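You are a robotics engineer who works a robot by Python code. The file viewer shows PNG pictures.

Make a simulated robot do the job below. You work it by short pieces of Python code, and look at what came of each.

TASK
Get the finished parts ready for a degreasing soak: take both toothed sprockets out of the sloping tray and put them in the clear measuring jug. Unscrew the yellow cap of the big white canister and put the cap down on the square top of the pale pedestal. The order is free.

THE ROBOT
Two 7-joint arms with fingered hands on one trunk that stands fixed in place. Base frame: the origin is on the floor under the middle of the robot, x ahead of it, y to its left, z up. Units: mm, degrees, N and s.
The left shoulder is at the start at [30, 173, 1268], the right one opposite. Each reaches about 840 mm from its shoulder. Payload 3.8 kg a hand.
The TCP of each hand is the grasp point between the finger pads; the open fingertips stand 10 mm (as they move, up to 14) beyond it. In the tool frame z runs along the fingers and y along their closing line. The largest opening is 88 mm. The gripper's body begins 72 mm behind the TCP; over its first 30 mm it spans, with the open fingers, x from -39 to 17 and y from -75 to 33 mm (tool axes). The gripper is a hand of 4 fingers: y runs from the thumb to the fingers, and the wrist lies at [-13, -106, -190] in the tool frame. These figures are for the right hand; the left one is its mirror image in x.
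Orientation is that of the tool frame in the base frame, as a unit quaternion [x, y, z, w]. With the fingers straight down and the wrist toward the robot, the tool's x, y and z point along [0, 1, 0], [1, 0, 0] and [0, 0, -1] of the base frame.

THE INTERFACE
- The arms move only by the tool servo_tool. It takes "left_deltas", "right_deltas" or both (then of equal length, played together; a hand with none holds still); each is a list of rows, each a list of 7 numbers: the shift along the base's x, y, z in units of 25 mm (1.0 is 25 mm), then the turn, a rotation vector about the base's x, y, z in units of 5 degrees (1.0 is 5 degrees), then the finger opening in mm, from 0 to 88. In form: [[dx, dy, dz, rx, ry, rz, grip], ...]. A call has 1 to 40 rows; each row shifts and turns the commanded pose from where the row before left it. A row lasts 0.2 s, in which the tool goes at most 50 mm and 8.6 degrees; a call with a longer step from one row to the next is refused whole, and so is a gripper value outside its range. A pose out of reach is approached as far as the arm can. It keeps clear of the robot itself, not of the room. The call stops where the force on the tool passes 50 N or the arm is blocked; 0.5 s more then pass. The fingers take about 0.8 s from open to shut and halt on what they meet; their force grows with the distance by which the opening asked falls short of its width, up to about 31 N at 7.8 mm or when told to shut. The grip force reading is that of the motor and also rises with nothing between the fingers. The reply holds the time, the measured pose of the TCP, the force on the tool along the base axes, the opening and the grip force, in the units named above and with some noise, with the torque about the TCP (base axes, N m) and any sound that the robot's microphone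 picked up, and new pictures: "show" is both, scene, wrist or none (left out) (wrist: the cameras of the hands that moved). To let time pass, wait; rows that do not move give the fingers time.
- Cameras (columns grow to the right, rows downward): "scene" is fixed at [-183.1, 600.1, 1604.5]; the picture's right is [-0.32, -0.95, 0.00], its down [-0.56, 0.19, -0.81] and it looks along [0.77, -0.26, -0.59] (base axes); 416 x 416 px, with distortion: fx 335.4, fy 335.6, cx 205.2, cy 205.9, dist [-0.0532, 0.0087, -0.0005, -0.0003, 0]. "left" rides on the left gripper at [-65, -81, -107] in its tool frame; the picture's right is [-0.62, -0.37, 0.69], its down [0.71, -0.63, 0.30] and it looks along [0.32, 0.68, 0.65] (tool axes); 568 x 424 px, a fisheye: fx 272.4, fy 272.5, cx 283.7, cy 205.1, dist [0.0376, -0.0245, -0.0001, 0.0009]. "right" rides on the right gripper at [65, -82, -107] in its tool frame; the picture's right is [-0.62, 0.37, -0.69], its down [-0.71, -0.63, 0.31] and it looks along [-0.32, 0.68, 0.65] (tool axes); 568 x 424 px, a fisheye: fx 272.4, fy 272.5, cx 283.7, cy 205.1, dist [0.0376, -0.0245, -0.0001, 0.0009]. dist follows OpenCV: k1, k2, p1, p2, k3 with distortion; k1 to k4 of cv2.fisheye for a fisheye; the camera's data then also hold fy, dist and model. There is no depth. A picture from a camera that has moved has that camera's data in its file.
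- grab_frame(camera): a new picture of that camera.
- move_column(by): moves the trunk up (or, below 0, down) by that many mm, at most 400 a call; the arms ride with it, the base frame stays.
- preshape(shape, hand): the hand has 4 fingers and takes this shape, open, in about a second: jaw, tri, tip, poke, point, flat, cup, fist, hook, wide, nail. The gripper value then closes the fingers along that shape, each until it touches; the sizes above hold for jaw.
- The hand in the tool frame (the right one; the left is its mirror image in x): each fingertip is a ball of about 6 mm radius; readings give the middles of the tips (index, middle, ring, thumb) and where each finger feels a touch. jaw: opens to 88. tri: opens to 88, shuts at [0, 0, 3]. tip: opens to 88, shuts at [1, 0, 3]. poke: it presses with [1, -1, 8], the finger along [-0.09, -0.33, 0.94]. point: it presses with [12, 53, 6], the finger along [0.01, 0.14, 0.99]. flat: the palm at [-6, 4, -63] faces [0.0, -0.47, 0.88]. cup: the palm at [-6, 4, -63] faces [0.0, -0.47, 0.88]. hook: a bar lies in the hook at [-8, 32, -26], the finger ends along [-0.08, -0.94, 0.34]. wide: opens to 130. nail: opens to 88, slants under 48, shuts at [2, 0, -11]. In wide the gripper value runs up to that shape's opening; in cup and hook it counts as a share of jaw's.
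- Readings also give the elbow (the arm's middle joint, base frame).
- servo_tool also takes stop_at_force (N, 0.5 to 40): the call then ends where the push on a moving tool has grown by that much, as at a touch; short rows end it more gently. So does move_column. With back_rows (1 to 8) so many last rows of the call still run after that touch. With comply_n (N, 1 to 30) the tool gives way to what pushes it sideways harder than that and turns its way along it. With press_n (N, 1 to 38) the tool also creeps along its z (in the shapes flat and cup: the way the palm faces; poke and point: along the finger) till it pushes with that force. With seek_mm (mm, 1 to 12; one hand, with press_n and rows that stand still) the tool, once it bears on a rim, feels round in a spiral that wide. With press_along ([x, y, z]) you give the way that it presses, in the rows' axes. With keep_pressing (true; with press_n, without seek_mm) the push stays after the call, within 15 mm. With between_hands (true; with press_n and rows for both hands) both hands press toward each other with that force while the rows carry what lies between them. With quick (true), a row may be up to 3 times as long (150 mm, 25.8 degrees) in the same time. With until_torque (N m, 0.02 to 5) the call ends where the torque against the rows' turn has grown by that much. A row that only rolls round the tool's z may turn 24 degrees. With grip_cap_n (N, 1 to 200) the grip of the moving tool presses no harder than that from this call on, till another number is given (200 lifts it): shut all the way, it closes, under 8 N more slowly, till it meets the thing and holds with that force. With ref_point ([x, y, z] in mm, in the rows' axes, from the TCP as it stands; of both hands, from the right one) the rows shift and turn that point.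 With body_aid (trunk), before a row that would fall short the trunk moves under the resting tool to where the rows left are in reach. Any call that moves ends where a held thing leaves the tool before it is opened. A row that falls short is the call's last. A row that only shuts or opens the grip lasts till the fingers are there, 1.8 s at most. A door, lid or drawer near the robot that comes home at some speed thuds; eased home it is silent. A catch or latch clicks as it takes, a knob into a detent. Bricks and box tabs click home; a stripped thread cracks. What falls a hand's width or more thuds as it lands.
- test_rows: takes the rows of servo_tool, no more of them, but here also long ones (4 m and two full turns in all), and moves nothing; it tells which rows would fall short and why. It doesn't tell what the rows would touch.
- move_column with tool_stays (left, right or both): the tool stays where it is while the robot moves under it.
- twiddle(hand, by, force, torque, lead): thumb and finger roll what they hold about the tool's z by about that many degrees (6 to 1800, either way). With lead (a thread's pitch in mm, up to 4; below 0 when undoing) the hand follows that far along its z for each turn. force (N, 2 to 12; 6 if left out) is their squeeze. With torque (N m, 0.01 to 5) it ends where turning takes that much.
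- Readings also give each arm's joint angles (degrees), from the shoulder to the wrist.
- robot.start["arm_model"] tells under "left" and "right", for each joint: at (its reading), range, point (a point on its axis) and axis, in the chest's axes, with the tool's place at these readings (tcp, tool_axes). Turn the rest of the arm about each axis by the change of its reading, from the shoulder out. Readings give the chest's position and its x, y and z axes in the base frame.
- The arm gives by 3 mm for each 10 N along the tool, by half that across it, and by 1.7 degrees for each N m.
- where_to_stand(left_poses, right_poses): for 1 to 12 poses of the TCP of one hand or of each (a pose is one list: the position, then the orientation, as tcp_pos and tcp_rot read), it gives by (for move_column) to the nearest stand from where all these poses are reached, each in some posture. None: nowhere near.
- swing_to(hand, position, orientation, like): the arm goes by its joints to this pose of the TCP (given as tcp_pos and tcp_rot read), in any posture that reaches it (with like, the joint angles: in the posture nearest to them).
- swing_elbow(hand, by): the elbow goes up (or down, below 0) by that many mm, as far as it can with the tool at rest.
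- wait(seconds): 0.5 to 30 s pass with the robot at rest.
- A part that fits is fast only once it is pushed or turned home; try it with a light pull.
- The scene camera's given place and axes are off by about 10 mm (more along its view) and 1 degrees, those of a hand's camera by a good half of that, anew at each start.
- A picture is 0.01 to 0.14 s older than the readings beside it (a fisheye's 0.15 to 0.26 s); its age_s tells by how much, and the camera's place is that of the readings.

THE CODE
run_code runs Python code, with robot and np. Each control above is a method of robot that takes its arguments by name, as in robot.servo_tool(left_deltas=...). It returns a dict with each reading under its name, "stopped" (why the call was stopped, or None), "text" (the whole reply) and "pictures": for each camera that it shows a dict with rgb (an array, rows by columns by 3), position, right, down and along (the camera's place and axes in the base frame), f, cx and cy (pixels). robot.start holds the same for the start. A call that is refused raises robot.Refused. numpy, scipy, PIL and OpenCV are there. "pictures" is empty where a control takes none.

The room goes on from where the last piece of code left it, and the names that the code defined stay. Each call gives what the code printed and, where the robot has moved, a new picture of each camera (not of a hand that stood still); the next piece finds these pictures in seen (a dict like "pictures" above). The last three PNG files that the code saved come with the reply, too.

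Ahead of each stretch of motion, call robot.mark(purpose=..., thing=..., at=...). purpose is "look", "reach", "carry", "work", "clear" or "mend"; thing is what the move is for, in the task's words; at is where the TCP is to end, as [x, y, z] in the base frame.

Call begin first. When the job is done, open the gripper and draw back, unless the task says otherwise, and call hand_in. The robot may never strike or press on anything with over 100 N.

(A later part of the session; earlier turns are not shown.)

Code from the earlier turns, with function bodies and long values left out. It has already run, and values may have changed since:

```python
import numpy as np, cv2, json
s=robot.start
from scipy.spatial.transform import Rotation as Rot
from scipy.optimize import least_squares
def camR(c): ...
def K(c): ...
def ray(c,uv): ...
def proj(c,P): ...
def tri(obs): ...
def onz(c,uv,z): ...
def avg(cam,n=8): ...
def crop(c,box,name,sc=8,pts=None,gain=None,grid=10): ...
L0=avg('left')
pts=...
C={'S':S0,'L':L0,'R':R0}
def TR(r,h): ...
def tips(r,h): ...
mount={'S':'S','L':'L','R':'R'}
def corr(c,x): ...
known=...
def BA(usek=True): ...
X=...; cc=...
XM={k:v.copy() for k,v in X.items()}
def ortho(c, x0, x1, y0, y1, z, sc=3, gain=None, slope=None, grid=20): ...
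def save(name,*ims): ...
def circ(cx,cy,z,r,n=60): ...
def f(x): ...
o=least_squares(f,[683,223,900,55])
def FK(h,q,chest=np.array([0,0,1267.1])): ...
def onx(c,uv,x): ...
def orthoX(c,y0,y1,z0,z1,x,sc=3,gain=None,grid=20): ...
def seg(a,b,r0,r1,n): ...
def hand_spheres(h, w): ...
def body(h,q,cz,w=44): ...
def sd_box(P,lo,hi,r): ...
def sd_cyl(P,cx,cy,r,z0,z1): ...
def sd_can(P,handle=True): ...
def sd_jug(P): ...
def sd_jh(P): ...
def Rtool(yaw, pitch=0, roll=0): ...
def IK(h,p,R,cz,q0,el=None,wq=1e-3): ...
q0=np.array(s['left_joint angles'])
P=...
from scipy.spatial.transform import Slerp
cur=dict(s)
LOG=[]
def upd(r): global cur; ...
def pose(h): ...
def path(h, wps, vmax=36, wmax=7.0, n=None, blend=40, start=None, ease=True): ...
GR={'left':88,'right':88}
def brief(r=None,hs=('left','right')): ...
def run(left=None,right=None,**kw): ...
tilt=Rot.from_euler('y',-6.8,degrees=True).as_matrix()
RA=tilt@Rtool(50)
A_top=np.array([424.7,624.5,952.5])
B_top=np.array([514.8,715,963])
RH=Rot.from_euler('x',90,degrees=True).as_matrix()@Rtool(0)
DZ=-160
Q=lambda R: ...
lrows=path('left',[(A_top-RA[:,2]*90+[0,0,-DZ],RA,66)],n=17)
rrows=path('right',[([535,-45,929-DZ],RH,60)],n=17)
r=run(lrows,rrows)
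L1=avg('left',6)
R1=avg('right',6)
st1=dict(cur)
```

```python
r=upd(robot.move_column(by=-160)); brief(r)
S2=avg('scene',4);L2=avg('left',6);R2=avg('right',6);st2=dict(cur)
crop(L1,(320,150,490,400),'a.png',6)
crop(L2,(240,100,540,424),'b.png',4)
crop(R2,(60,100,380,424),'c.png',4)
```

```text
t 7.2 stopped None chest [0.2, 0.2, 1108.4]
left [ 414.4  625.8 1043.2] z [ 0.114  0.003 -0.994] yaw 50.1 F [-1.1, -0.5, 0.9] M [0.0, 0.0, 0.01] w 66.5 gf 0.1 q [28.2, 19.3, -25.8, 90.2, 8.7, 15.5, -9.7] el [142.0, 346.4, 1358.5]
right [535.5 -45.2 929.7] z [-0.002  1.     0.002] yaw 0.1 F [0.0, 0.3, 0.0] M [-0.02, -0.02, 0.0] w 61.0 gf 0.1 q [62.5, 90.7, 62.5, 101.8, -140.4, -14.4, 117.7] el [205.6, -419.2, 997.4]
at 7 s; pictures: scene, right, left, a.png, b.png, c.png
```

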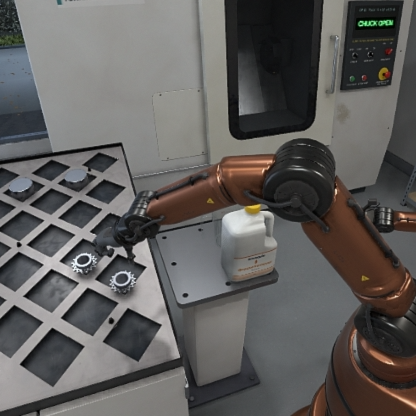

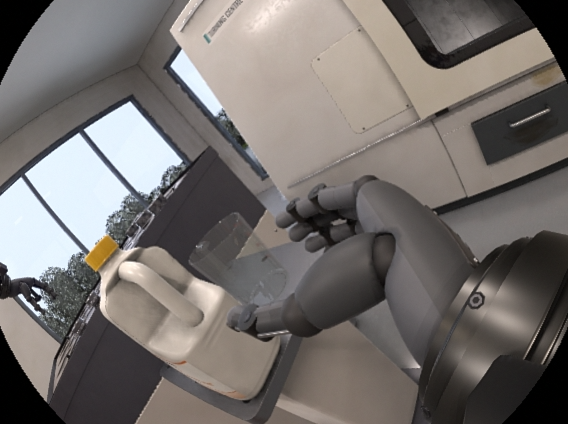

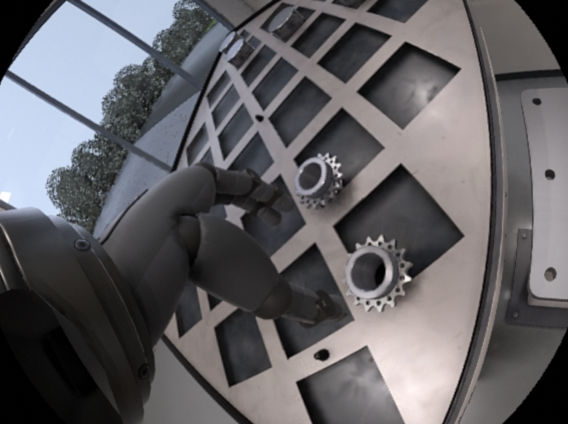

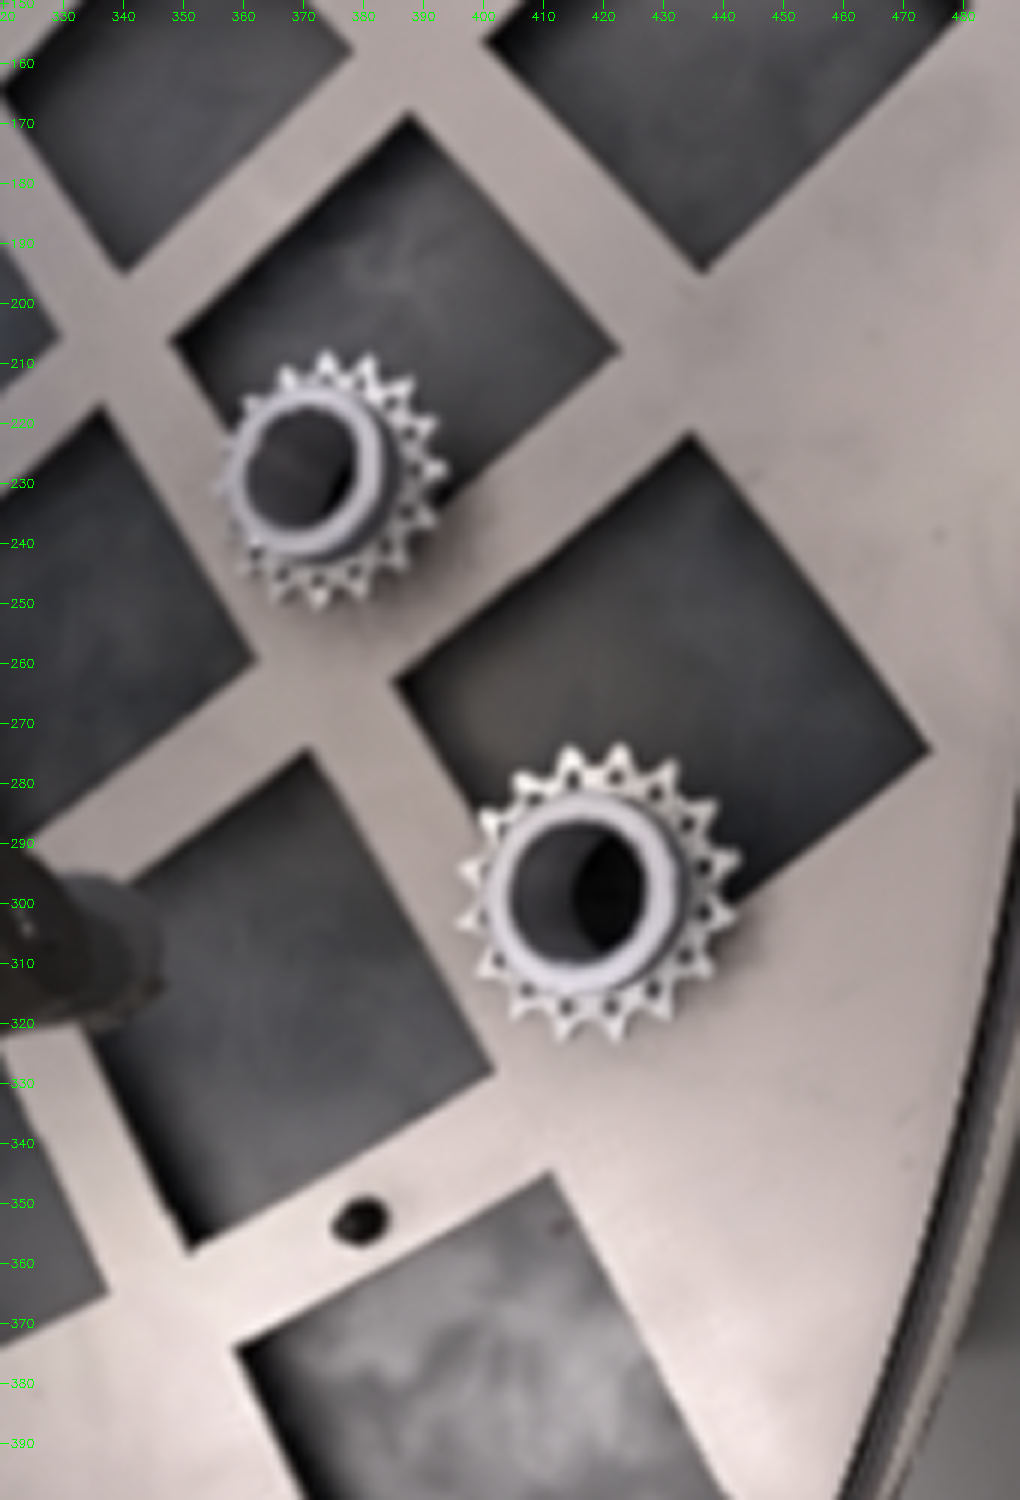

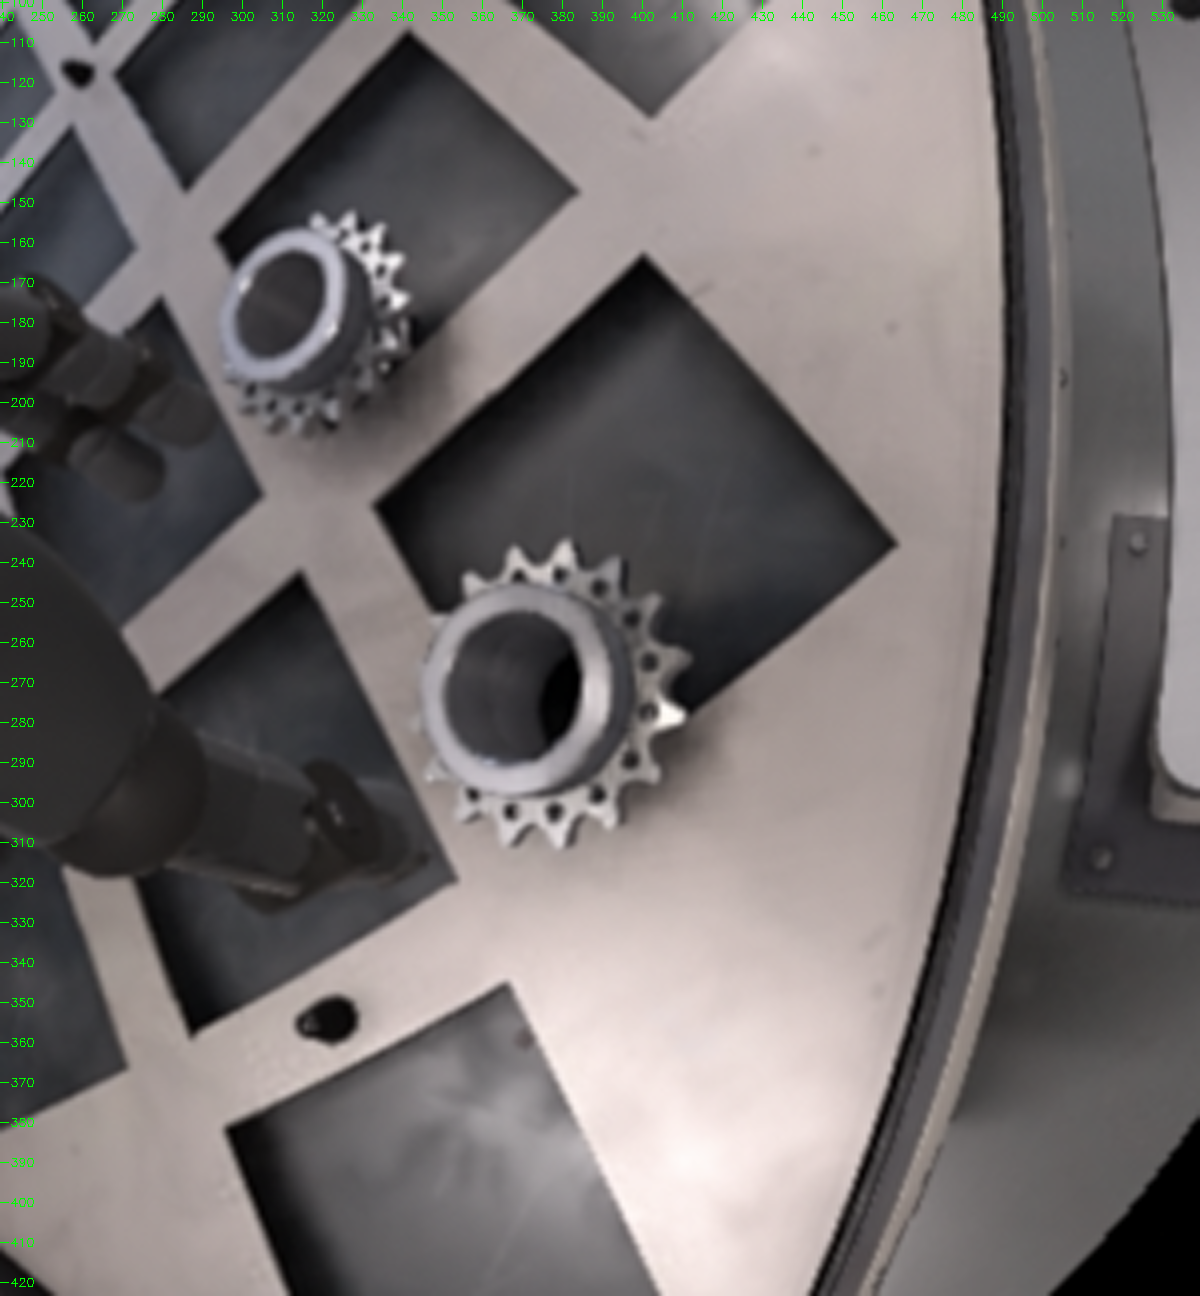

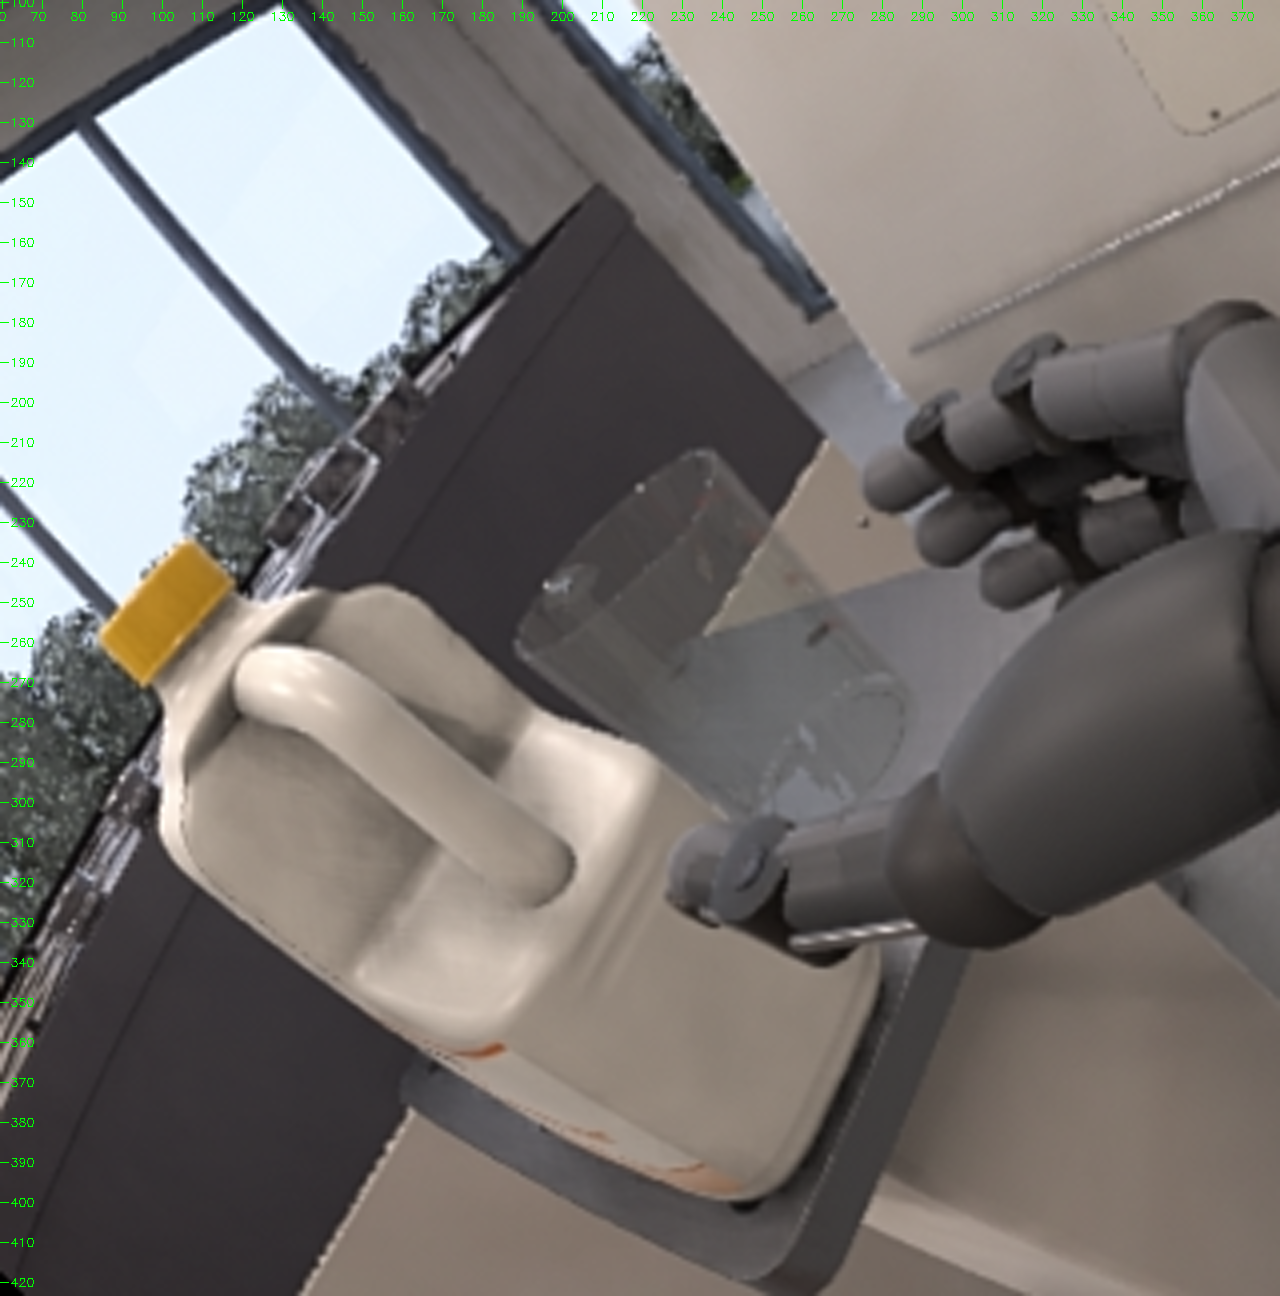

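```python
C.update({'L1':L1,'L2':L2,'R1':R1,'R2':R2}); mount.update({'L1':'L','L2':'L','R1':'R','R2':'R'})
def add(cam,d):
    for k,v in d.items(): pts.setdefault(k,{})[cam]=v
add('L1',dict(Ar=(474.8,274.3),Al=(384.5,263),At=(434.5,221),Bl=(347.5,206.2),Br=(423.2,207.8),Bt=(387.7,167.8),Fb=(436.7,195.3),Ct=(370.7,273.8),Cr=(402.2,328),Cb=(351.2,358.5),Dt=(336.3,216.5),Dr=(362.7,259.4),Et=(411.3,344.5),El=(358.3,374.2),sA=(415.7,298.3),sB=(369,227.5)))
add('L2',dict(Ar=(464.2,235.5),Al=(332.3,226),At=(400.3,162.3),Bl=(292.8,158.8),Br=(384.7,147.3),Bt=(341.5,106.3),Fb=(402.2,129.5),Ct=(314.7,241.8),Cr=(354.2,319.3),Cb=(287,358.8),Dt=(279.7,173),Dr=(305.7,223),Et=(366.5,344.7),El=(295.5,381.2),sA=(367.7,271.2),sB=(310,175.5)))
add('S',dict(At=(117.2,253.3),Br=(109.3,250),Bt=(82.6,237.7)))
def blob(c,uv,r=7):
    g=c['rgb'].astype(float).mean(2); u=np.array(uv,float)
    for i in range(4):
        x,y=int(round(u[0])),int(round(u[1])); w=g[y-r:y+r+1,x-r:x+r+1]
        th=np.median(w); m=np.clip(th-w-.3*(th-w.min()),0,.3*(th-w.min()))
        yy,xx=np.mgrid[y-r:y+r+1,x-r:x+r+1]; u=np.array([(m*xx).sum(),(m*yy).sum()])/m.sum()
    return tuple(u.round(2))
for cam,nms in (('L1',['H1','H2','H3']),('L2',['H1','H2','H3']),('R1',['p1','p2','H6']),('R2',['p1','p2'])):
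    c=corr(C[cam],XM[mount[cam]])
    for n in nms:
        u=proj(c,P[n]); b=blob(C[cam],u,8 if n[0]=='H' else 3); print(cam,n,u.round(1),b); pts[n][cam]=b
X,P,o=BA(True)
def report():
    global cc
    print({k:v.round(2) for k,v in X.items()},o.cost)
    cc={k:corr(C[k],X[mount[k]]) for k in C}
    for n in P: print(n,P[n].round(1),{a:(proj(cc[a],P[n])-b).round(1).tolist() for a,b in pts[n].items()})
    for a,Qq,uv,sg in known: print(a,(proj(cc[a],Qq)-uv).round(1).tolist())
report()
```

```text
Traceback (most recent call last):
  File "code17", line 18, in <module>
    u=proj(c,P[n]); b=blob(C[cam],u,8 if n[0]=='H' else 3); print(cam,n,u.round(1),b); pts[n][cam]=b
             ~^^^
IndexError: only integers, slices (`:`), ellipsis (`...`), numpy.newaxis (`None`) and integer or boolean arrays are valid indices
at 7 s; pictures: none, as the robot has not moved
```

```python
X,PW,o=BA(True)
for cam,nms in (('L1',['H1','H2','H3']),('L2',['H1','H2','H3']),('R1',['p1','p2','H6']),('R2',['p1','p2'])):
    c=corr(C[cam],X[mount[cam]])
    for n in nms:
        u=proj(c,PW[n]); b=blob(C[cam],u,8 if n[0]=='H' else 3); print(cam,n,u.round(1),np.array(b)); pts[n][cam]=b
X,PW,o=BA(True)
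def report(full=True):
    global cc
    print({k:v.round(2) for k,v in X.items()},o.cost)
    cc={k:corr(C[k],X[mount[k]]) for k in C}
    for n in PW: print(n,PW[n].round(1),{a:(proj(cc[a],PW[n])-b).round(1).tolist() for a,b in pts[n].items()} if full else '')
    for a,Qq,uv,sg in known: print(a,(proj(cc[a],Qq)-uv).round(1).tolist())
report()
```

```text
L1 H1 [534.9 154.4] [534.21 152.  ]
L1 H2 [538.9 217.3] [538.92 215.41]
L1 H3 [533.7 292.9] [534.27 291.59]
L2 H1 [535.4 104.3] [536.35 101.02]
L2 H2 [548.1 176.3] [549.5  173.94]
L2 H3 [548.5 275. ] [550.28 273.15]
R1 p1 [338.2  88.8] [339.12  86.35]
R1 p2 [379.7 157.7] [380.86 155.93]
R1 H6 [352.5 291.8] [368.35 303.6 ]
R2 p1 [317.7  59.5] [318.17  58.79]
R2 p2 [362.5 129.2] [363.45 128.75]
{'S': array([ -4.99,  14.99, -29.22,   0.13,   0.21,  -0.31]), 'L': array([ -9.3 ,  10.21, -10.13,   0.27,   0.87,  -0.64]), 'R': array([ 2.15, -5.49, -9.88,  0.3 ,  0.34, -0.33])} 268.31313057298746
H1 [781.1 445.5 739.9] {'S': [-0.1, -0.2], 'L': [-0.1, -1.2], 'R': [0.4, -0.6], 'L1': [1.0, 0.3], 'L2': [-1.1, 1.6]}
H2 [631.1 444.9 739.8] {'S': [-0.0, -0.1], 'L': [-0.0, -1.0], 'R': [0.1, -0.2], 'L1': [0.7, 0.0], 'L2': [-1.2, 0.6]}
H3 [480.3 444.6 739.9] {'S': [0.1, 0.2], 'L': [0.1, -0.8], 'L1': [0.5, -0.0], 'L2': [-1.2, 0.2]}
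H4 [780.8 297.3 739.7] {'S': [0.1, 0.2], 'L': [0.0, -0.2], 'R': [-0.1, -0.2]}
H5 [481.5 296.  739.8] {'S': [-0.3, 0.4], 'L': [-0.2, -0.6], 'R': [-0.2, 0.2]}
H6 [781.2 146.9 739.3] {'L': [0.5, 0.0], 'R': [0.1, 0.8], 'R1': [-9.9, -11.5]}
cap [ 532.2  209.  1013.5] {'S': [-0.4, 0.6], 'L': [-0.1, -0.6], 'R': [-0.2, 0.1]}
B1 [478.  134.3  10.5] {'S': [-0.1, -0.2], 'L': [-0.8, 0.2], 'R': [0.1, 0.9]}
B2 [479.2 437.    5.4] {'S': [0.1, -0.0], 'L': [-0.5, 0.0], 'R': [-0.1, 0.3]}
p1 [1670.4  245.7 1014.2] {'S': [0.0, -0.1], 'L': [0.1, -0.3], 'R': [0.1, -0.5], 'R1': [-0.0, 1.3], 'R2': [0.3, -0.2]}
p2 [1602.   240.2  645.7] {'S': [-0.1, -0.2], 'L': [0.2, -0.1], 'R': [0.1, -0.3], 'R1': [0.0, 0.8], 'R2': [0.2, -0.3]}
p3 [1606.1   14.   646.2] {'L': [-0.1, -0.1], 'R': [-0.2, 0.1]}
d1 [1588.6 -201.5  462.3] {'S': [0.3, 0.0], 'L': [-0.0, 0.4], 'R': [0.2, -0.2]}
d2 [1590.  -207.8  235.9] {'S': [0.2, -0.1], 'L': [0.1, 0.4], 'R': [0.2, -0.1]}
d3 [1621.2 -769.8  218.5] {'S': [0.1, -0.1], 'L': [-0.1, 0.1]}
seam [1604.8  -61.3   89.4] {'S': [-0.1, -0.4], 'L': [0.0, 0.5], 'R': [0.1, 0.3]}
Tc [1101.6  534.7 1014.6] {'S': [0.1, 0.4], 'L': [-0.3, -0.2]}
Ar [464.5 556.  921.9] {'S': [-0.0, 0.0], 'L': [0.4, 0.1], 'L1': [1.5, -0.0], 'L2': [-0.6, -0.1]}
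Al [463.4 697.6 921.7] {'S': [-0.2, 0.1], 'L': [-0.4, 0.2], 'L1': [1.0, -0.2], 'L2': [-0.2, 0.2]}
Bl [553.1 787.9 933.1] {'S': [-0.0, -0.1], 'L': [-1.0, 0.1], 'L1': [1.2, -0.4], 'L2': [-0.2, 0.7]}
Ct [443.5 719.  917.2] {'S': [-0.2, 0.0], 'L': [-0.3, 0.1], 'L1': [0.8, -0.4], 'L2': [-0.2, 0.3]}
Cr [373.4 646.8 909.4] {'S': [0.0, 0.1], 'L': [0.2, 0.3], 'L1': [0.7, -0.2], 'L2': [-0.4, -0.1]}
Cl [373.4 788.7 907.2] {'S': [0.3, 0.3], 'L': [-0.4, -0.1]}
Dt [533.7 810.1 928.6] {'S': [-0.0, -0.1], 'L': [-1.1, 0.2], 'L1': [0.9, -0.5], 'L2': [-0.1, 0.8]}
Dr [464.3 739.3 919.8] {'S': [0.1, 0.1], 'L': [-0.7, -0.0], 'L1': [0.6, -0.5], 'L2': [-0.2, 0.5]}
Et [353.4 626.5 907.6] {'S': [-0.0, 0.1], 'L': [0.1, 0.2], 'L1': [0.6, -0.2], 'L2': [-0.3, -0.0]}
Er [283.3 555.5 899.7] {'S': [0.1, 0.0], 'L': [-0.0, 0.0]}
Fr [646.3 558.  943.7] {'S': [0.3, 0.3], 'L': [-0.3, -0.0]}
Fb [573.8 627.7 936.7] {'S': [-0.1, -0.2], 'L': [-0.2, -0.1], 'L1': [1.0, -0.2], 'L2': [-0.4, 0.4]}
Gr [1015.8  564.3  984. ] {'S': [0.1, 0.3], 'L': [-0.2, -0.1]}
sA [417.1 627.3 948.2] {'S': [0.1, 0.2], 'L': [0.3, 0.4], 'L1': [0.8, -0.4], 'L2': [-0.4, -0.0]}
sB [507.7 719.1 958.6] {'S': [-0.0, 0.1], 'L': [-0.6, 0.3], 'L1': [1.9, -0.7], 'L2': [-0.2, 0.5]}
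At [534.9 627.  931. ] {'L1': [1.2, -0.5], 'L2': [-0.5, 0.5], 'S': [-0.0, -0.1]}
Br [554.6 647.7 933. ] {'L1': [1.2, -0.5], 'L2': [-0.4, 0.5], 'S': [-0.2, -0.3]}
Bt [623.8 718.6 942.8] {'L1': [1.2, -0.6], 'L2': [-0.5, 0.9], 'S': [-0.1, -0.5]}
Cb [302.6 717.7 898.7] {'L1': [-0.0, -0.4], 'L2': [-0.0, 0.3]}
El [281.9 698.2 894.6] {'L1': [-0.1, -0.5], 'L2': [0.0, 0.3]}
S [[0.6, -1.2], [0.9, -1.4], [1.1, -1.5], [0.6, -2.2]]
S [[-0.6, 0.2], [-0.8, -0.0], [-0.8, 0.5], [-1.3, -0.5]]
L [[-0.5, -11.9], [-0.3, -11.7], [0.1, -11.6], [0.8, -15.9]]
R [[2.5, -1.1], [3.7, -2.1], [1.2, 1.5], [3.7, 0.2]]
at 7 s; pictures: none, as the robot has not moved
```

```python
del pts['H6']['R1']
def BA2(usek=True,sp=0.8,sr=0.15):
    names=[n for n in pts if len(pts[n])>1]; views=[k for k in C if mount[k]!='S']
    P0=np.array([tri([(C[a],b) for a,b in pts[n].items()])[0] for n in names]); nv=len(views)
    idx={k:[i for i,n in enumerate(names) if k in pts[n]] for k in C}
    uvs={k:np.array([pts[names[i]][k] for i in idx[k]],float) for k in C}
    def un(x):
        X={'S':x[:6],'L':x[6:12],'R':x[12:18]}; V=dict(zip(views,x[18:18+6*nv].reshape(-1,6)))
        return X,V,x[18+6*nv:].reshape(-1,3),{k:corr(C[k],X[mount[k]]+V.get(k,0)) for k in C}
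    hs=[names.index('H%d'%i) for i in range(1,7)]
    def f(x):
        X,V,Pm,cc=un(x)
        r=[X['S']/[7,7,14,.7,.7,.7],X['L']/[4,4,7,.45,.45,.45],X['R']/[4,4,7,.45,.45,.45]]+[v/([sp]*3+[sr]*3) for v in V.values()]
        for k in C:
            if idx[k]: r.append(((proj(cc[k],Pm[idx[k]])-uvs[k])/.4).ravel())
        if usek:
            for a,Qq,uv,sg in known: r.append(((proj(cc[a],Qq)-uv)/sg).ravel())
        z=Pm[hs,2]; r.append((z-z.mean())/.5)
        return np.concatenate(r)
    o=least_squares(f,np.r_[np.zeros(18+6*nv),P0.ravel()],loss='soft_l1',f_scale=2,x_scale='jac')
    X,V,Pm,cc=un(o.x); return X,V,dict(zip(names,Pm)),cc,o
for uk in (False,True):
    X,V,PW,cc,o=BA2(uk)
    print({k:v.round(2) for k,v in X.items()},o.cost,{k:v.round(2) for k,v in V.items()})
    for n in ('H1','H3','H6','cap','B1','sA','sB','Ar','Al','At','Bt','Cb'): print(n,PW[n].round(1),{a:(proj(cc[a],PW[n])-b).round(1).tolist() for a,b in pts[n].items()})
    for a,Qq,uv,sg in known: print(a,(proj(cc[a],Qq)-uv).round(1).tolist())
for c,st,h in ((L0,s,'left'),(L1,st1,'left'),(L2,st2,'left')):
    p,R=TR(st,h); print((c['position']-p)@R,Rot.from_matrix(R.T@camR(c)).as_rotvec(degrees=True))
```

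```text
{'S': array([ -0.24,  14.64, -19.81,   0.09,  -0.06,   0.23]), 'L': array([-2.18,  2.99, -8.49,  0.06,  0.3 , -0.04]), 'R': array([ 1.42, -3.21, -7.22,  0.45,  0.15,  0.11])} 23.476264178005096 {'L': array([-0.28, -0.06,  0.14,  0.02, -0.07,  0.02]), 'R': array([-0.04, -0.12, -0.1 ,  0.05, -0.05, -0.  ]), 'L1': array([ 0.91, -0.28, -0.63,  0.13,  0.26,  0.05]), 'L2': array([-0.65,  0.46,  0.36, -0.15, -0.1 , -0.08]), 'R1': array([ 0.07,  0.13,  0.07, -0.12,  0.04,  0.02]), 'R2': array([ 0.03, -0.12, -0.05,  0.11,  0.02, -0.  ])}
H1 [779.8 447.2 742.2] {'S': [-0.1, 0.1], 'L': [0.2, 0.0], 'R': [-0.1, -0.2], 'L1': [0.1, -0.0], 'L2': [-0.0, -0.1]}
H3 [483.2 446.2 742.3] {'S': [0.1, -0.1], 'L': [0.0, -0.2], 'L1': [-0.1, -0.1], 'L2': [-0.1, 0.1]}
H6 [780.7 151.4 742.3] {'L': [-0.0, 0.1], 'R': [0.0, 0.0]}
cap [ 532.3  209.2 1013.8] {'S': [-0.0, -0.1], 'L': [-0.1, -0.0], 'R': [-0.0, 0.1]}
B1 [481.7 146.2  14.3] {'S': [-0.1, -0.1], 'L': [-0.2, 0.1], 'R': [0.0, 0.3]}
sA [423.  625.9 947.6] {'S': [0.0, -0.0], 'L': [0.1, 0.0], 'L1': [0.0, -0.1], 'L2': [-0.1, 0.0]}
sB [513.2 717.5 958.3] {'S': [-0.2, 0.1], 'L': [-0.1, 0.2], 'L1': [0.6, -0.2], 'L2': [-0.2, 0.1]}
Ar [470.1 555.4 919.9] {'S': [-0.2, 0.1], 'L': [0.1, 0.1], 'L1': [0.4, 0.1], 'L2': [-0.2, -0.1]}
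Al [468.7 695.9 922.1] {'S': [-0.1, -0.0], 'L': [-0.1, 0.0], 'L1': [0.1, 0.2], 'L2': [0.0, -0.1]}
At [539.6 625.6 930.2] {'L1': [0.1, -0.1], 'L2': [-0.1, 0.1], 'S': [-0.0, -0.0]}
Bt [628.2 716.4 942. ] {'L1': [0.1, -0.1], 'L2': [-0.1, 0.1], 'S': [-0.0, -0.1]}
Cb [310.  713.2 904.7] {'L1': [-0.0, -0.0], 'L2': [-0.0, 0.0]}
S [[-0.7, -2.0], [-0.5, -2.0], [-0.4, -2.1], [-0.6, -2.8]]
S [[-0.2, -1.7], [-0.4, -1.9], [-0.4, -1.5], [-0.6, -2.5]]
L [[-7.6, -2.5], [-7.1, -2.2], [-6.4, -2.1], [-9.2, -1.4]]
R [[4.9, -3.4], [6.3, -4.2], [4.1, -0.5], [6.2, 0.1]]
{'S': array([-8.000e-01,  8.910e+00, -2.235e+01, -1.000e-02, -8.000e-02,
        1.600e-01]), 'L': array([ -6.08,   0.87, -11.01,   0.  ,   0.33,  -0.03]), 'R': array([ 4.77, -5.48, -9.76,  0.4 ,  0.02,  0.08])} 26.547620038784622 {'L': array([-0.59,  0.09,  0.04, -0.01, -0.05,  0.02]), 'R': array([ 0.14, -0.19, -0.15,  0.06, -0.01,  0.01]), 'L1': array([ 1.02, -0.4 , -0.56,  0.16,  0.24,  0.04]), 'L2': array([-0.53,  0.34,  0.39, -0.14, -0.12, -0.07]), 'R1': array([ 0.02,  0.11,  0.08, -0.11,  0.01,  0.01]), 'R2': array([ 0.  , -0.11, -0.04,  0.09,  0.  , -0.01])}
H1 [779.7 448.  746.8] {'S': [-0.0, 0.0], 'L': [0.2, -0.1], 'R': [-0.1, -0.2], 'L1': [0.0, 0.0], 'L2': [-0.0, -0.1]}
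H3 [483.2 446.8 746.9] {'S': [0.2, -0.1], 'L': [0.1, -0.3], 'L1': [-0.1, -0.1], 'L2': [-0.1, 0.1]}
H6 [780.7 152.2 746.8] {'L': [0.0, 0.0], 'R': [0.0, -0.0]}
cap [ 532.8  209.7 1018.4] {'S': [0.1, -0.0], 'L': [-0.1, -0.0], 'R': [-0.0, 0.0]}
B1 [480.5 147.   19.8] {'S': [-0.1, -0.1], 'L': [-0.2, 0.1], 'R': [0.0, 0.4]}
sA [423.  626.6 952.6] {'S': [0.0, 0.0], 'L': [0.1, 0.1], 'L1': [0.0, -0.1], 'L2': [-0.0, -0.0]}
sB [513.2 718.2 963.1] {'S': [-0.2, 0.1], 'L': [-0.1, 0.2], 'L1': [0.6, -0.2], 'L2': [-0.2, 0.1]}
Ar [470.1 556.1 924.8] {'S': [-0.2, 0.1], 'L': [0.1, 0.2], 'L1': [0.4, 0.0], 'L2': [-0.1, -0.1]}
Al [468.6 696.6 927. ] {'S': [-0.1, -0.0], 'L': [-0.1, 0.1], 'L1': [0.1, 0.2], 'L2': [0.0, -0.1]}
At [539.6 626.3 935. ] {'L1': [0.1, -0.1], 'L2': [-0.1, 0.1], 'S': [-0.0, -0.0]}
Bt [628.3 717.2 946.6] {'L1': [0.1, -0.1], 'L2': [-0.1, 0.2], 'S': [-0.0, -0.1]}
Cb [310.  713.8 909.7] {'L1': [-0.0, -0.0], 'L2': [-0.0, 0.0]}
S [[-0.2, 0.2], [0.0, 0.1], [0.2, 0.1], [-0.1, -0.4]]
S [[-0.0, 0.0], [-0.2, -0.2], [-0.2, 0.2], [-0.5, -0.6]]
L [[-1.7, 0.1], [-1.2, 0.1], [-0.5, 0.0], [-2.1, -0.9]]
R [[0.1, -0.1], [1.5, -1.2], [-0.8, 2.3], [0.6, 1.3]]
[ -66.14978148  -81.74978148 -105.7910187 ] [ -45.13323078  -43.70034515 -128.41766254]
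[ -64.45680533  -81.5060148  -106.06653477] [ -44.88893199  -43.70250482 -128.42247816]
[ -65.48241002  -82.47140326 -106.9637865 ] [ -44.72937547  -43.70006389 -128.341605  ]
at 7 s; pictures: none, as the robot has not moved
```

```python
Tp=np.array([PW[n] for n in ('Ar','Al','At','Bl','Br','Bt','Ct','Cr','Cb','Dt','Dr','Et','Fb')]);cT=Tp.mean(0);nT=np.linalg.svd(Tp-cT)[2][2];nT*=np.sign(nT[2]);print(nT,(PW['sA']-cT)@nT,(PW['sB']-cT)@nT)
def onpl(c,uv,p,n):
    d=ray(c,uv); return c['position']+d*((p-c['position'])@n)/(d@n)
holes=[(369,243.2),(379.7,242.7),(389.2,246.2),(397.3,254),(401.7,265),(401.5,277.5),(397,289.5),(388.7,298),(378,302.3),(367,302.3),(357.7,298.3)]
tipsT=[(367.7,236),(381,234),(394,238.7),(404.3,248),(412,264.3),(411,278.5),(404,294),(393,306.7),(379,311.5),(366.5,311),(353.7,305)]
for U in (holes,tipsT):
    f=lambda x:[np.linalg.norm(onpl(cc['L2'],u,PW['sA']-nT*x[0],nT)-(PW['sA']-nT*x[0]))-x[1] for u in U]
    o=least_squares(f,[15,27]);print(o.x,o.fun.round(1))
def circ3(c0,n,r,k=48):
    a=np.cross(n,[0,1,0]);a/=np.linalg.norm(a);b=np.cross(n,a);t=np.linspace(0,2*np.pi,k,endpoint=False)
    return c0+r*(np.outer(np.cos(t),a)+np.outer(np.sin(t),b))
crop(cc['L2'],(330,220,430,325),'a.png',10,pts=proj(cc['L2'],np.r_[circ3(PW['sA'],nT,22),circ3(PW['sA'],nT,15.5),circ3(PW['sA']-nT*15,nT,22),circ3(PW['sA']-nT*38,nT,15.5)]))
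Rc2=cc['R2']
crop(Rc2,(170,195,310,320),'b.png',8,pts=proj(Rc2,np.r_[circ(682.5,223,888,59),circ(682.5,223,750,47)]),gain=(30,170))
crop(Rc2,(0,240,70,330),'c.png',12,gain=(0,200),pts=proj(Rc2,tips(st2,'left')))
```

```text
[-0.11957826 -0.00640639  0.99280411] 32.00899416100877 31.052077970597505
[11.12792785 26.91553171] [ 0.3 -0.  -0.1  0.   0.1  0.   0.3  0.1 -0.4 -0.3  0.1]
[12.8071818  34.70274155] [ 0.1  0.4 -0.2 -0.2  0.8  0.1 -0.7  0.3 -0.3 -0.4  0. ]
at 7 s; pictures: a.png, b.png, c.png
```

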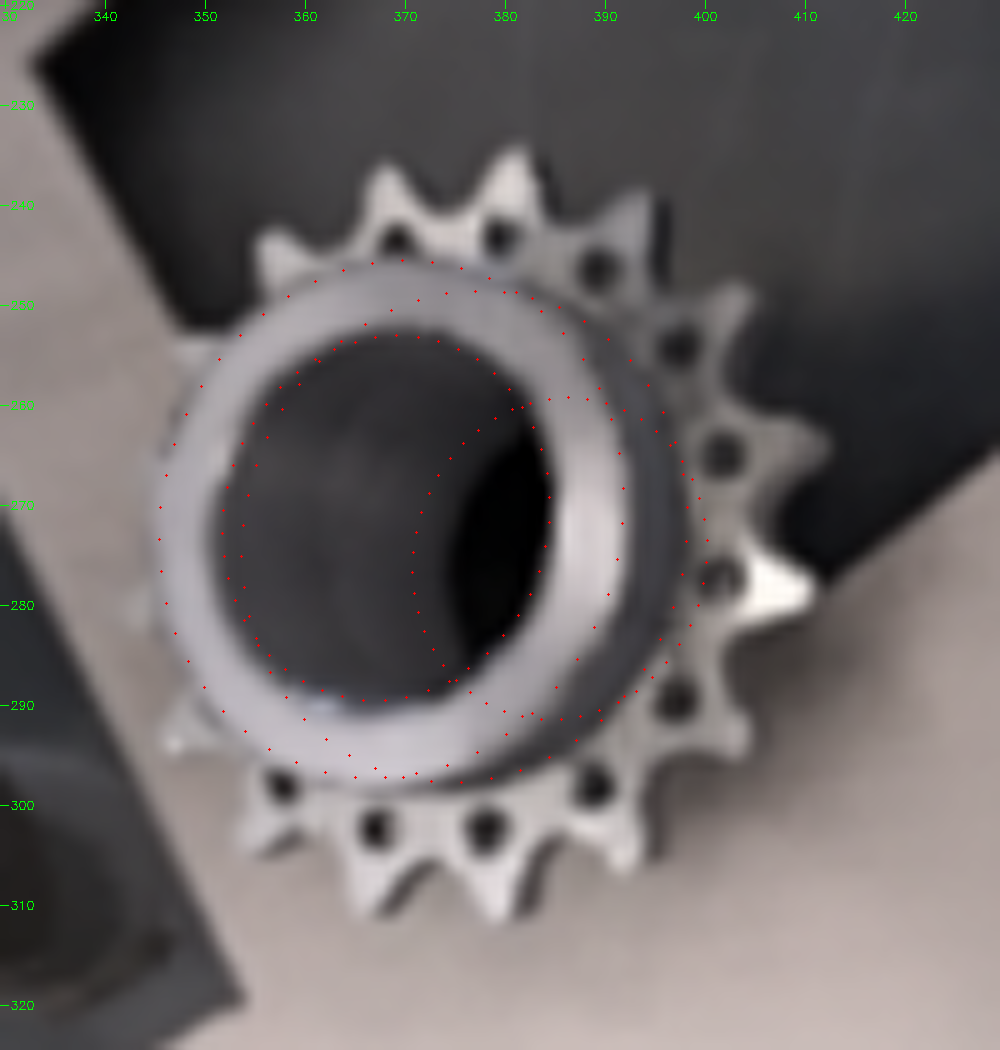

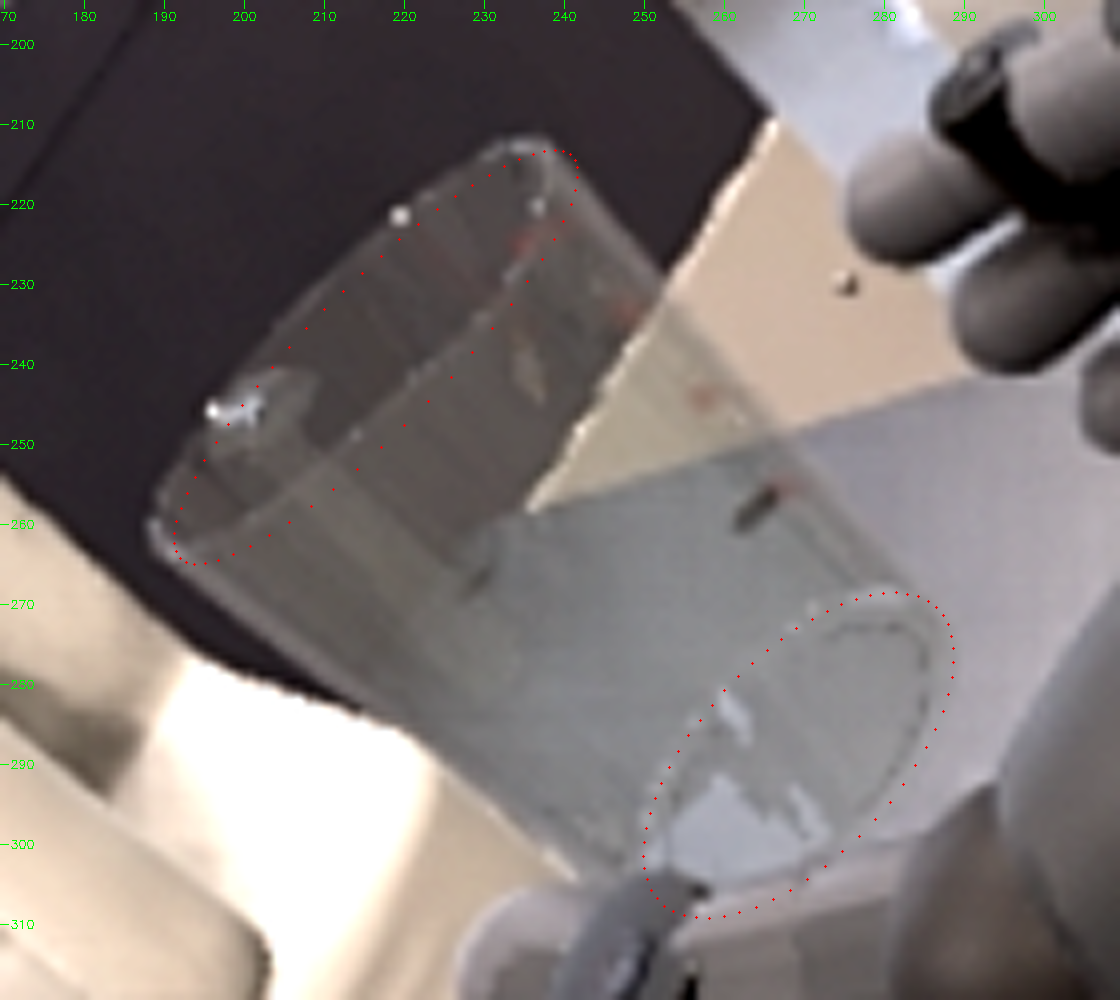

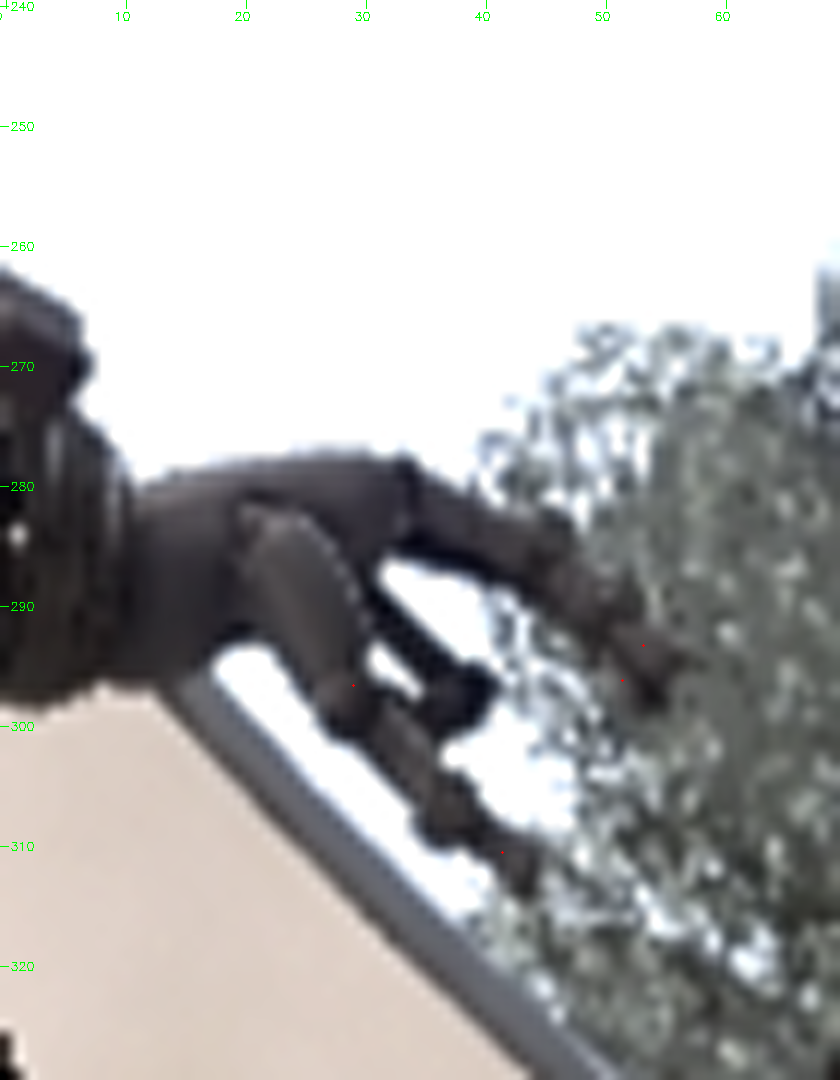

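```python
def align(R,z):
    z=z/np.linalg.norm(z); a=np.cross(R[:,2],z); return Rot.from_rotvec(a/np.linalg.norm(a)*np.arcsin(np.linalg.norm(a))).as_matrix()@R
RA=align(Rtool(50),-nT)
A_top=PW['sA'].copy();B_top=PW['sB'].copy()
robot.mark(purpose='reach',thing='near toothed sprocket',at=[float(a) for a in A_top])
r=run(path('left',[(A_top+nT*16,RA,55)],n=7)); brief(r,('left',)); print(r['left_fingertips'])
L3=avg('left',6);st3=dict(cur)
c=corr(L3,X['L'])
crop(c,(240,170,400,340),'a.png',7,pts=proj(c,np.r_[circ3(A_top,nT,22.3),tips(cur,'left')]),gain=(0,200))
```

```text
t 8.8 stopped None chest [0.2, -0.0, 1108.2]
left [420.7 625.7 966.9] z [ 0.123  0.006 -0.992] yaw 50.0 F [0.6, 0.4, 0.0] M [-0.03, 0.0, -0.03] w 57.0 gf 0.0 q [39.0, 26.0, -14.4, 93.3, 12.8, 4.2, -15.2] el [156.8, 373.7, 1328.4]
[[-7.5, 33.2, 3.9], [7.2, 32.8, 3.2], [21.2, -6.2, -45.7], [0.2, -33.3, 2.8]]
at 9 s; pictures: scene, left, a.png
```

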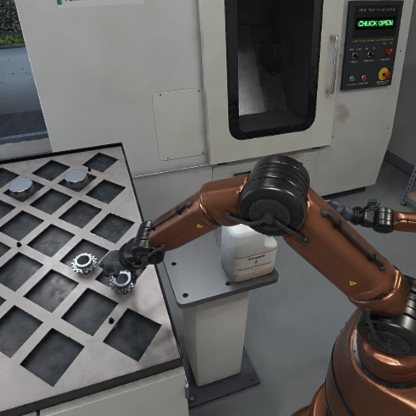

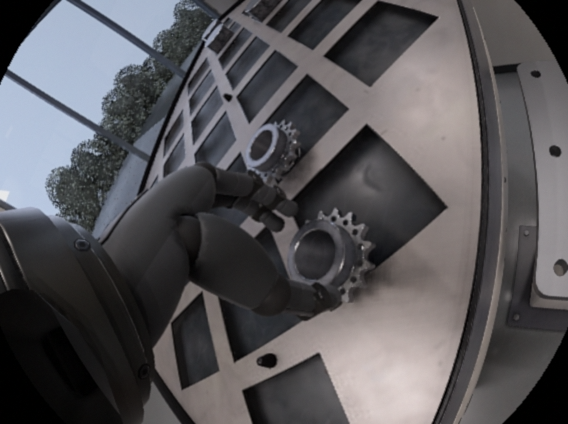

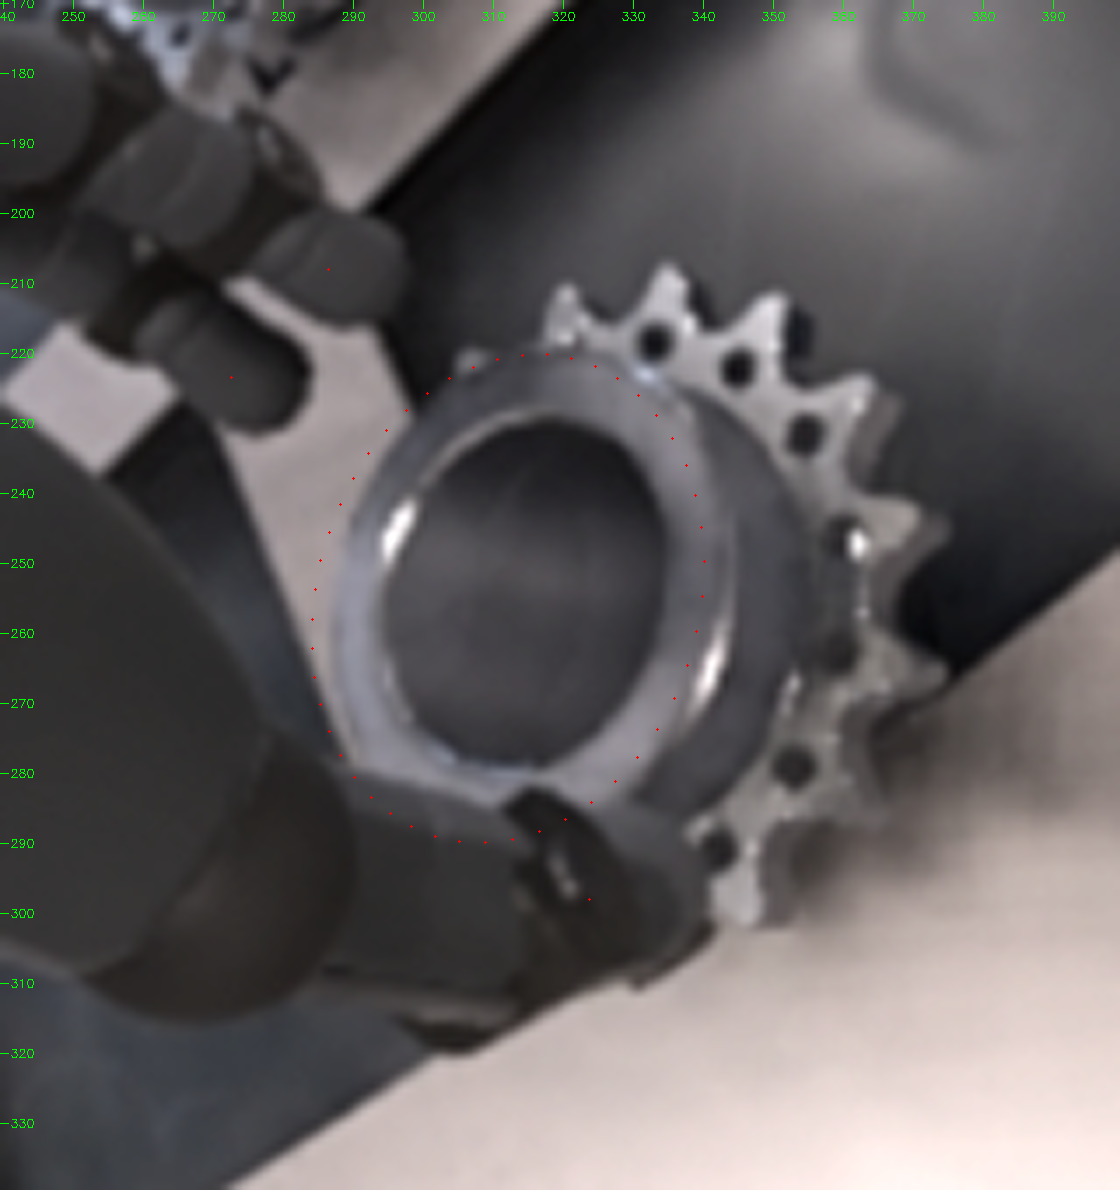

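```python
p,R=pose('left')
rows=path('left',[(A_top-nT*6,RA,55)],n=6,ease=False)
r=run(rows,stop_at_force=2.5); brief(r,('left',)); p,R=pose('left'); print('depth',(A_top-p)@nT); print(r['text'])
```

```text
t 10.7 stopped stopped in row 6 (left hand): the force on the tool changed by as much as was asked; the commanded pose now lies on the row's line, as far along as the tool got chest [0.1, -0.0, 1108.2]
left [422.6 626.8 951.4] z [ 0.123  0.007 -0.992] yaw 50.6 F [-0.5, 1.2, 1.4] M [0.01, -0.01, 0.05] w 52.1 gf 9.2 q [40.3, 28.0, -13.3, 92.8, 13.0, 2.4, -15.1] el [161.3, 382.0, 1316.2]
depth 1.176206808625871
time: 10.7
left_tcp_pos: [422.6, 626.8, 951.4]
left_tcp_rot: [0.338, 0.939, 0.024, 0.057]
left_ft_force: [-0.5, 1.2, 1.4]
left_moment: [0.01, -0.01, 0.05]
left_grip_width: 52.1
left_finger_force: 9.2
left_shape: tri
left_fingertips: [[-6.0, 31.2, 4.0], [7.2, 32.8, 3.2], [20.5, -6.4, -49.4], [0.1, -32.2, 3.2]]
left_touch: [[-4.5, 32.7, 9.0], [3.4, 33.2, 9.4], -, [1.8, -33.8, 9.3]]
left_joint angles: [40.3, 28.0, -13.3, 92.8, 13.0, 2.4, -15.1]
left_elbow: [161.3, 382.0, 1316.2]
right_tcp_pos: [534.6, -46.8, 929.5]
right_tcp_rot: [-0.5, -0.499, -0.499, 0.502]
right_ft_force: [-0.1, -0.2, 1.0]
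right_moment: [0.01, 0.01, 0.02]
right_grip_width: 61.0
right_finger_force: 0.1
right_shape: jaw
right_fingertips: [[5.2, 35.9, 3.9], [-9.1, 36.3, 3.3], [-22.6, 36.8, -0.1], [-0.3, -37.0, 2.4]]
right_joint angles: [62.4, 90.7, 62.4, 101.7, -140.4, -14.5, 117.7]
right_elbow: [206.7, -421.7, 996.5]
left joints allow a turn about the tool's z of: [90.0, -110.0]
trunk travel left (down, up): [-115.0, 475.0]
chest position: [0.1, -0.0, 1108.2]
chest axes: [[1.0, 0.0, -0.0002], [0.0, 1.0, 0.0], [0.0002, 0.0, 1.0]]
stopped in row 6 (left hand): the force on the tool changed by as much as was asked; the commanded pose now lies on the row's line, as far along as the tool got
at 11 s; pictures: scene, left
```

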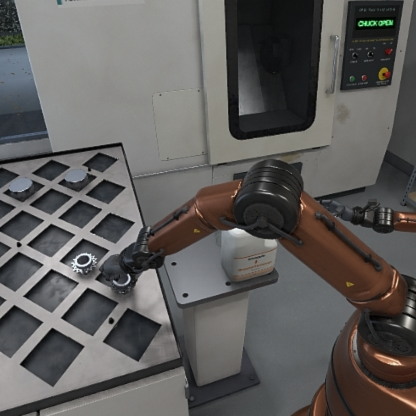

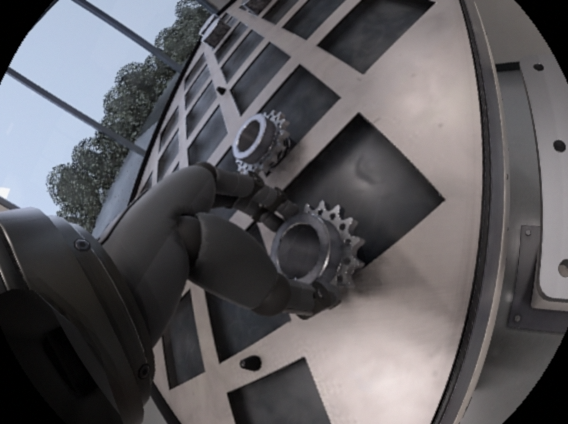

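```python
d=(nT*0.8/25).tolist()
r=run([d+[0,0,0,44],[0,0,0,0,0,0,30]],grip_cap_n=22); brief(r,('left',)); print(r['left_fingertips'],r.get('left_touch'))
```

```text
t 12.3 stopped None chest [0.2, 0.1, 1108.2]
left [422.5 626.1 952.5] z [ 0.123  0.006 -0.992] yaw 50.5 F [0.1, -0.1, -2.9] M [-0.02, -0.01, 0.01] w 39.1 gf 22.2 q [40.0, 27.9, -13.6, 92.8, 13.0, 2.7, -15.0] el [164.4, 381.0, 1319.6]
[[-7.1, 27.8, 4.0], [7.9, 28.5, 2.5], [20.8, -2.9, -54.2], [-0.7, -23.6, 2.7]] [[-6.0, 23.3, 2.8], [6.2, 24.3, 2.6], None, [-0.3, -20.4, 3.1]]
at 12 s; pictures: scene, left
```

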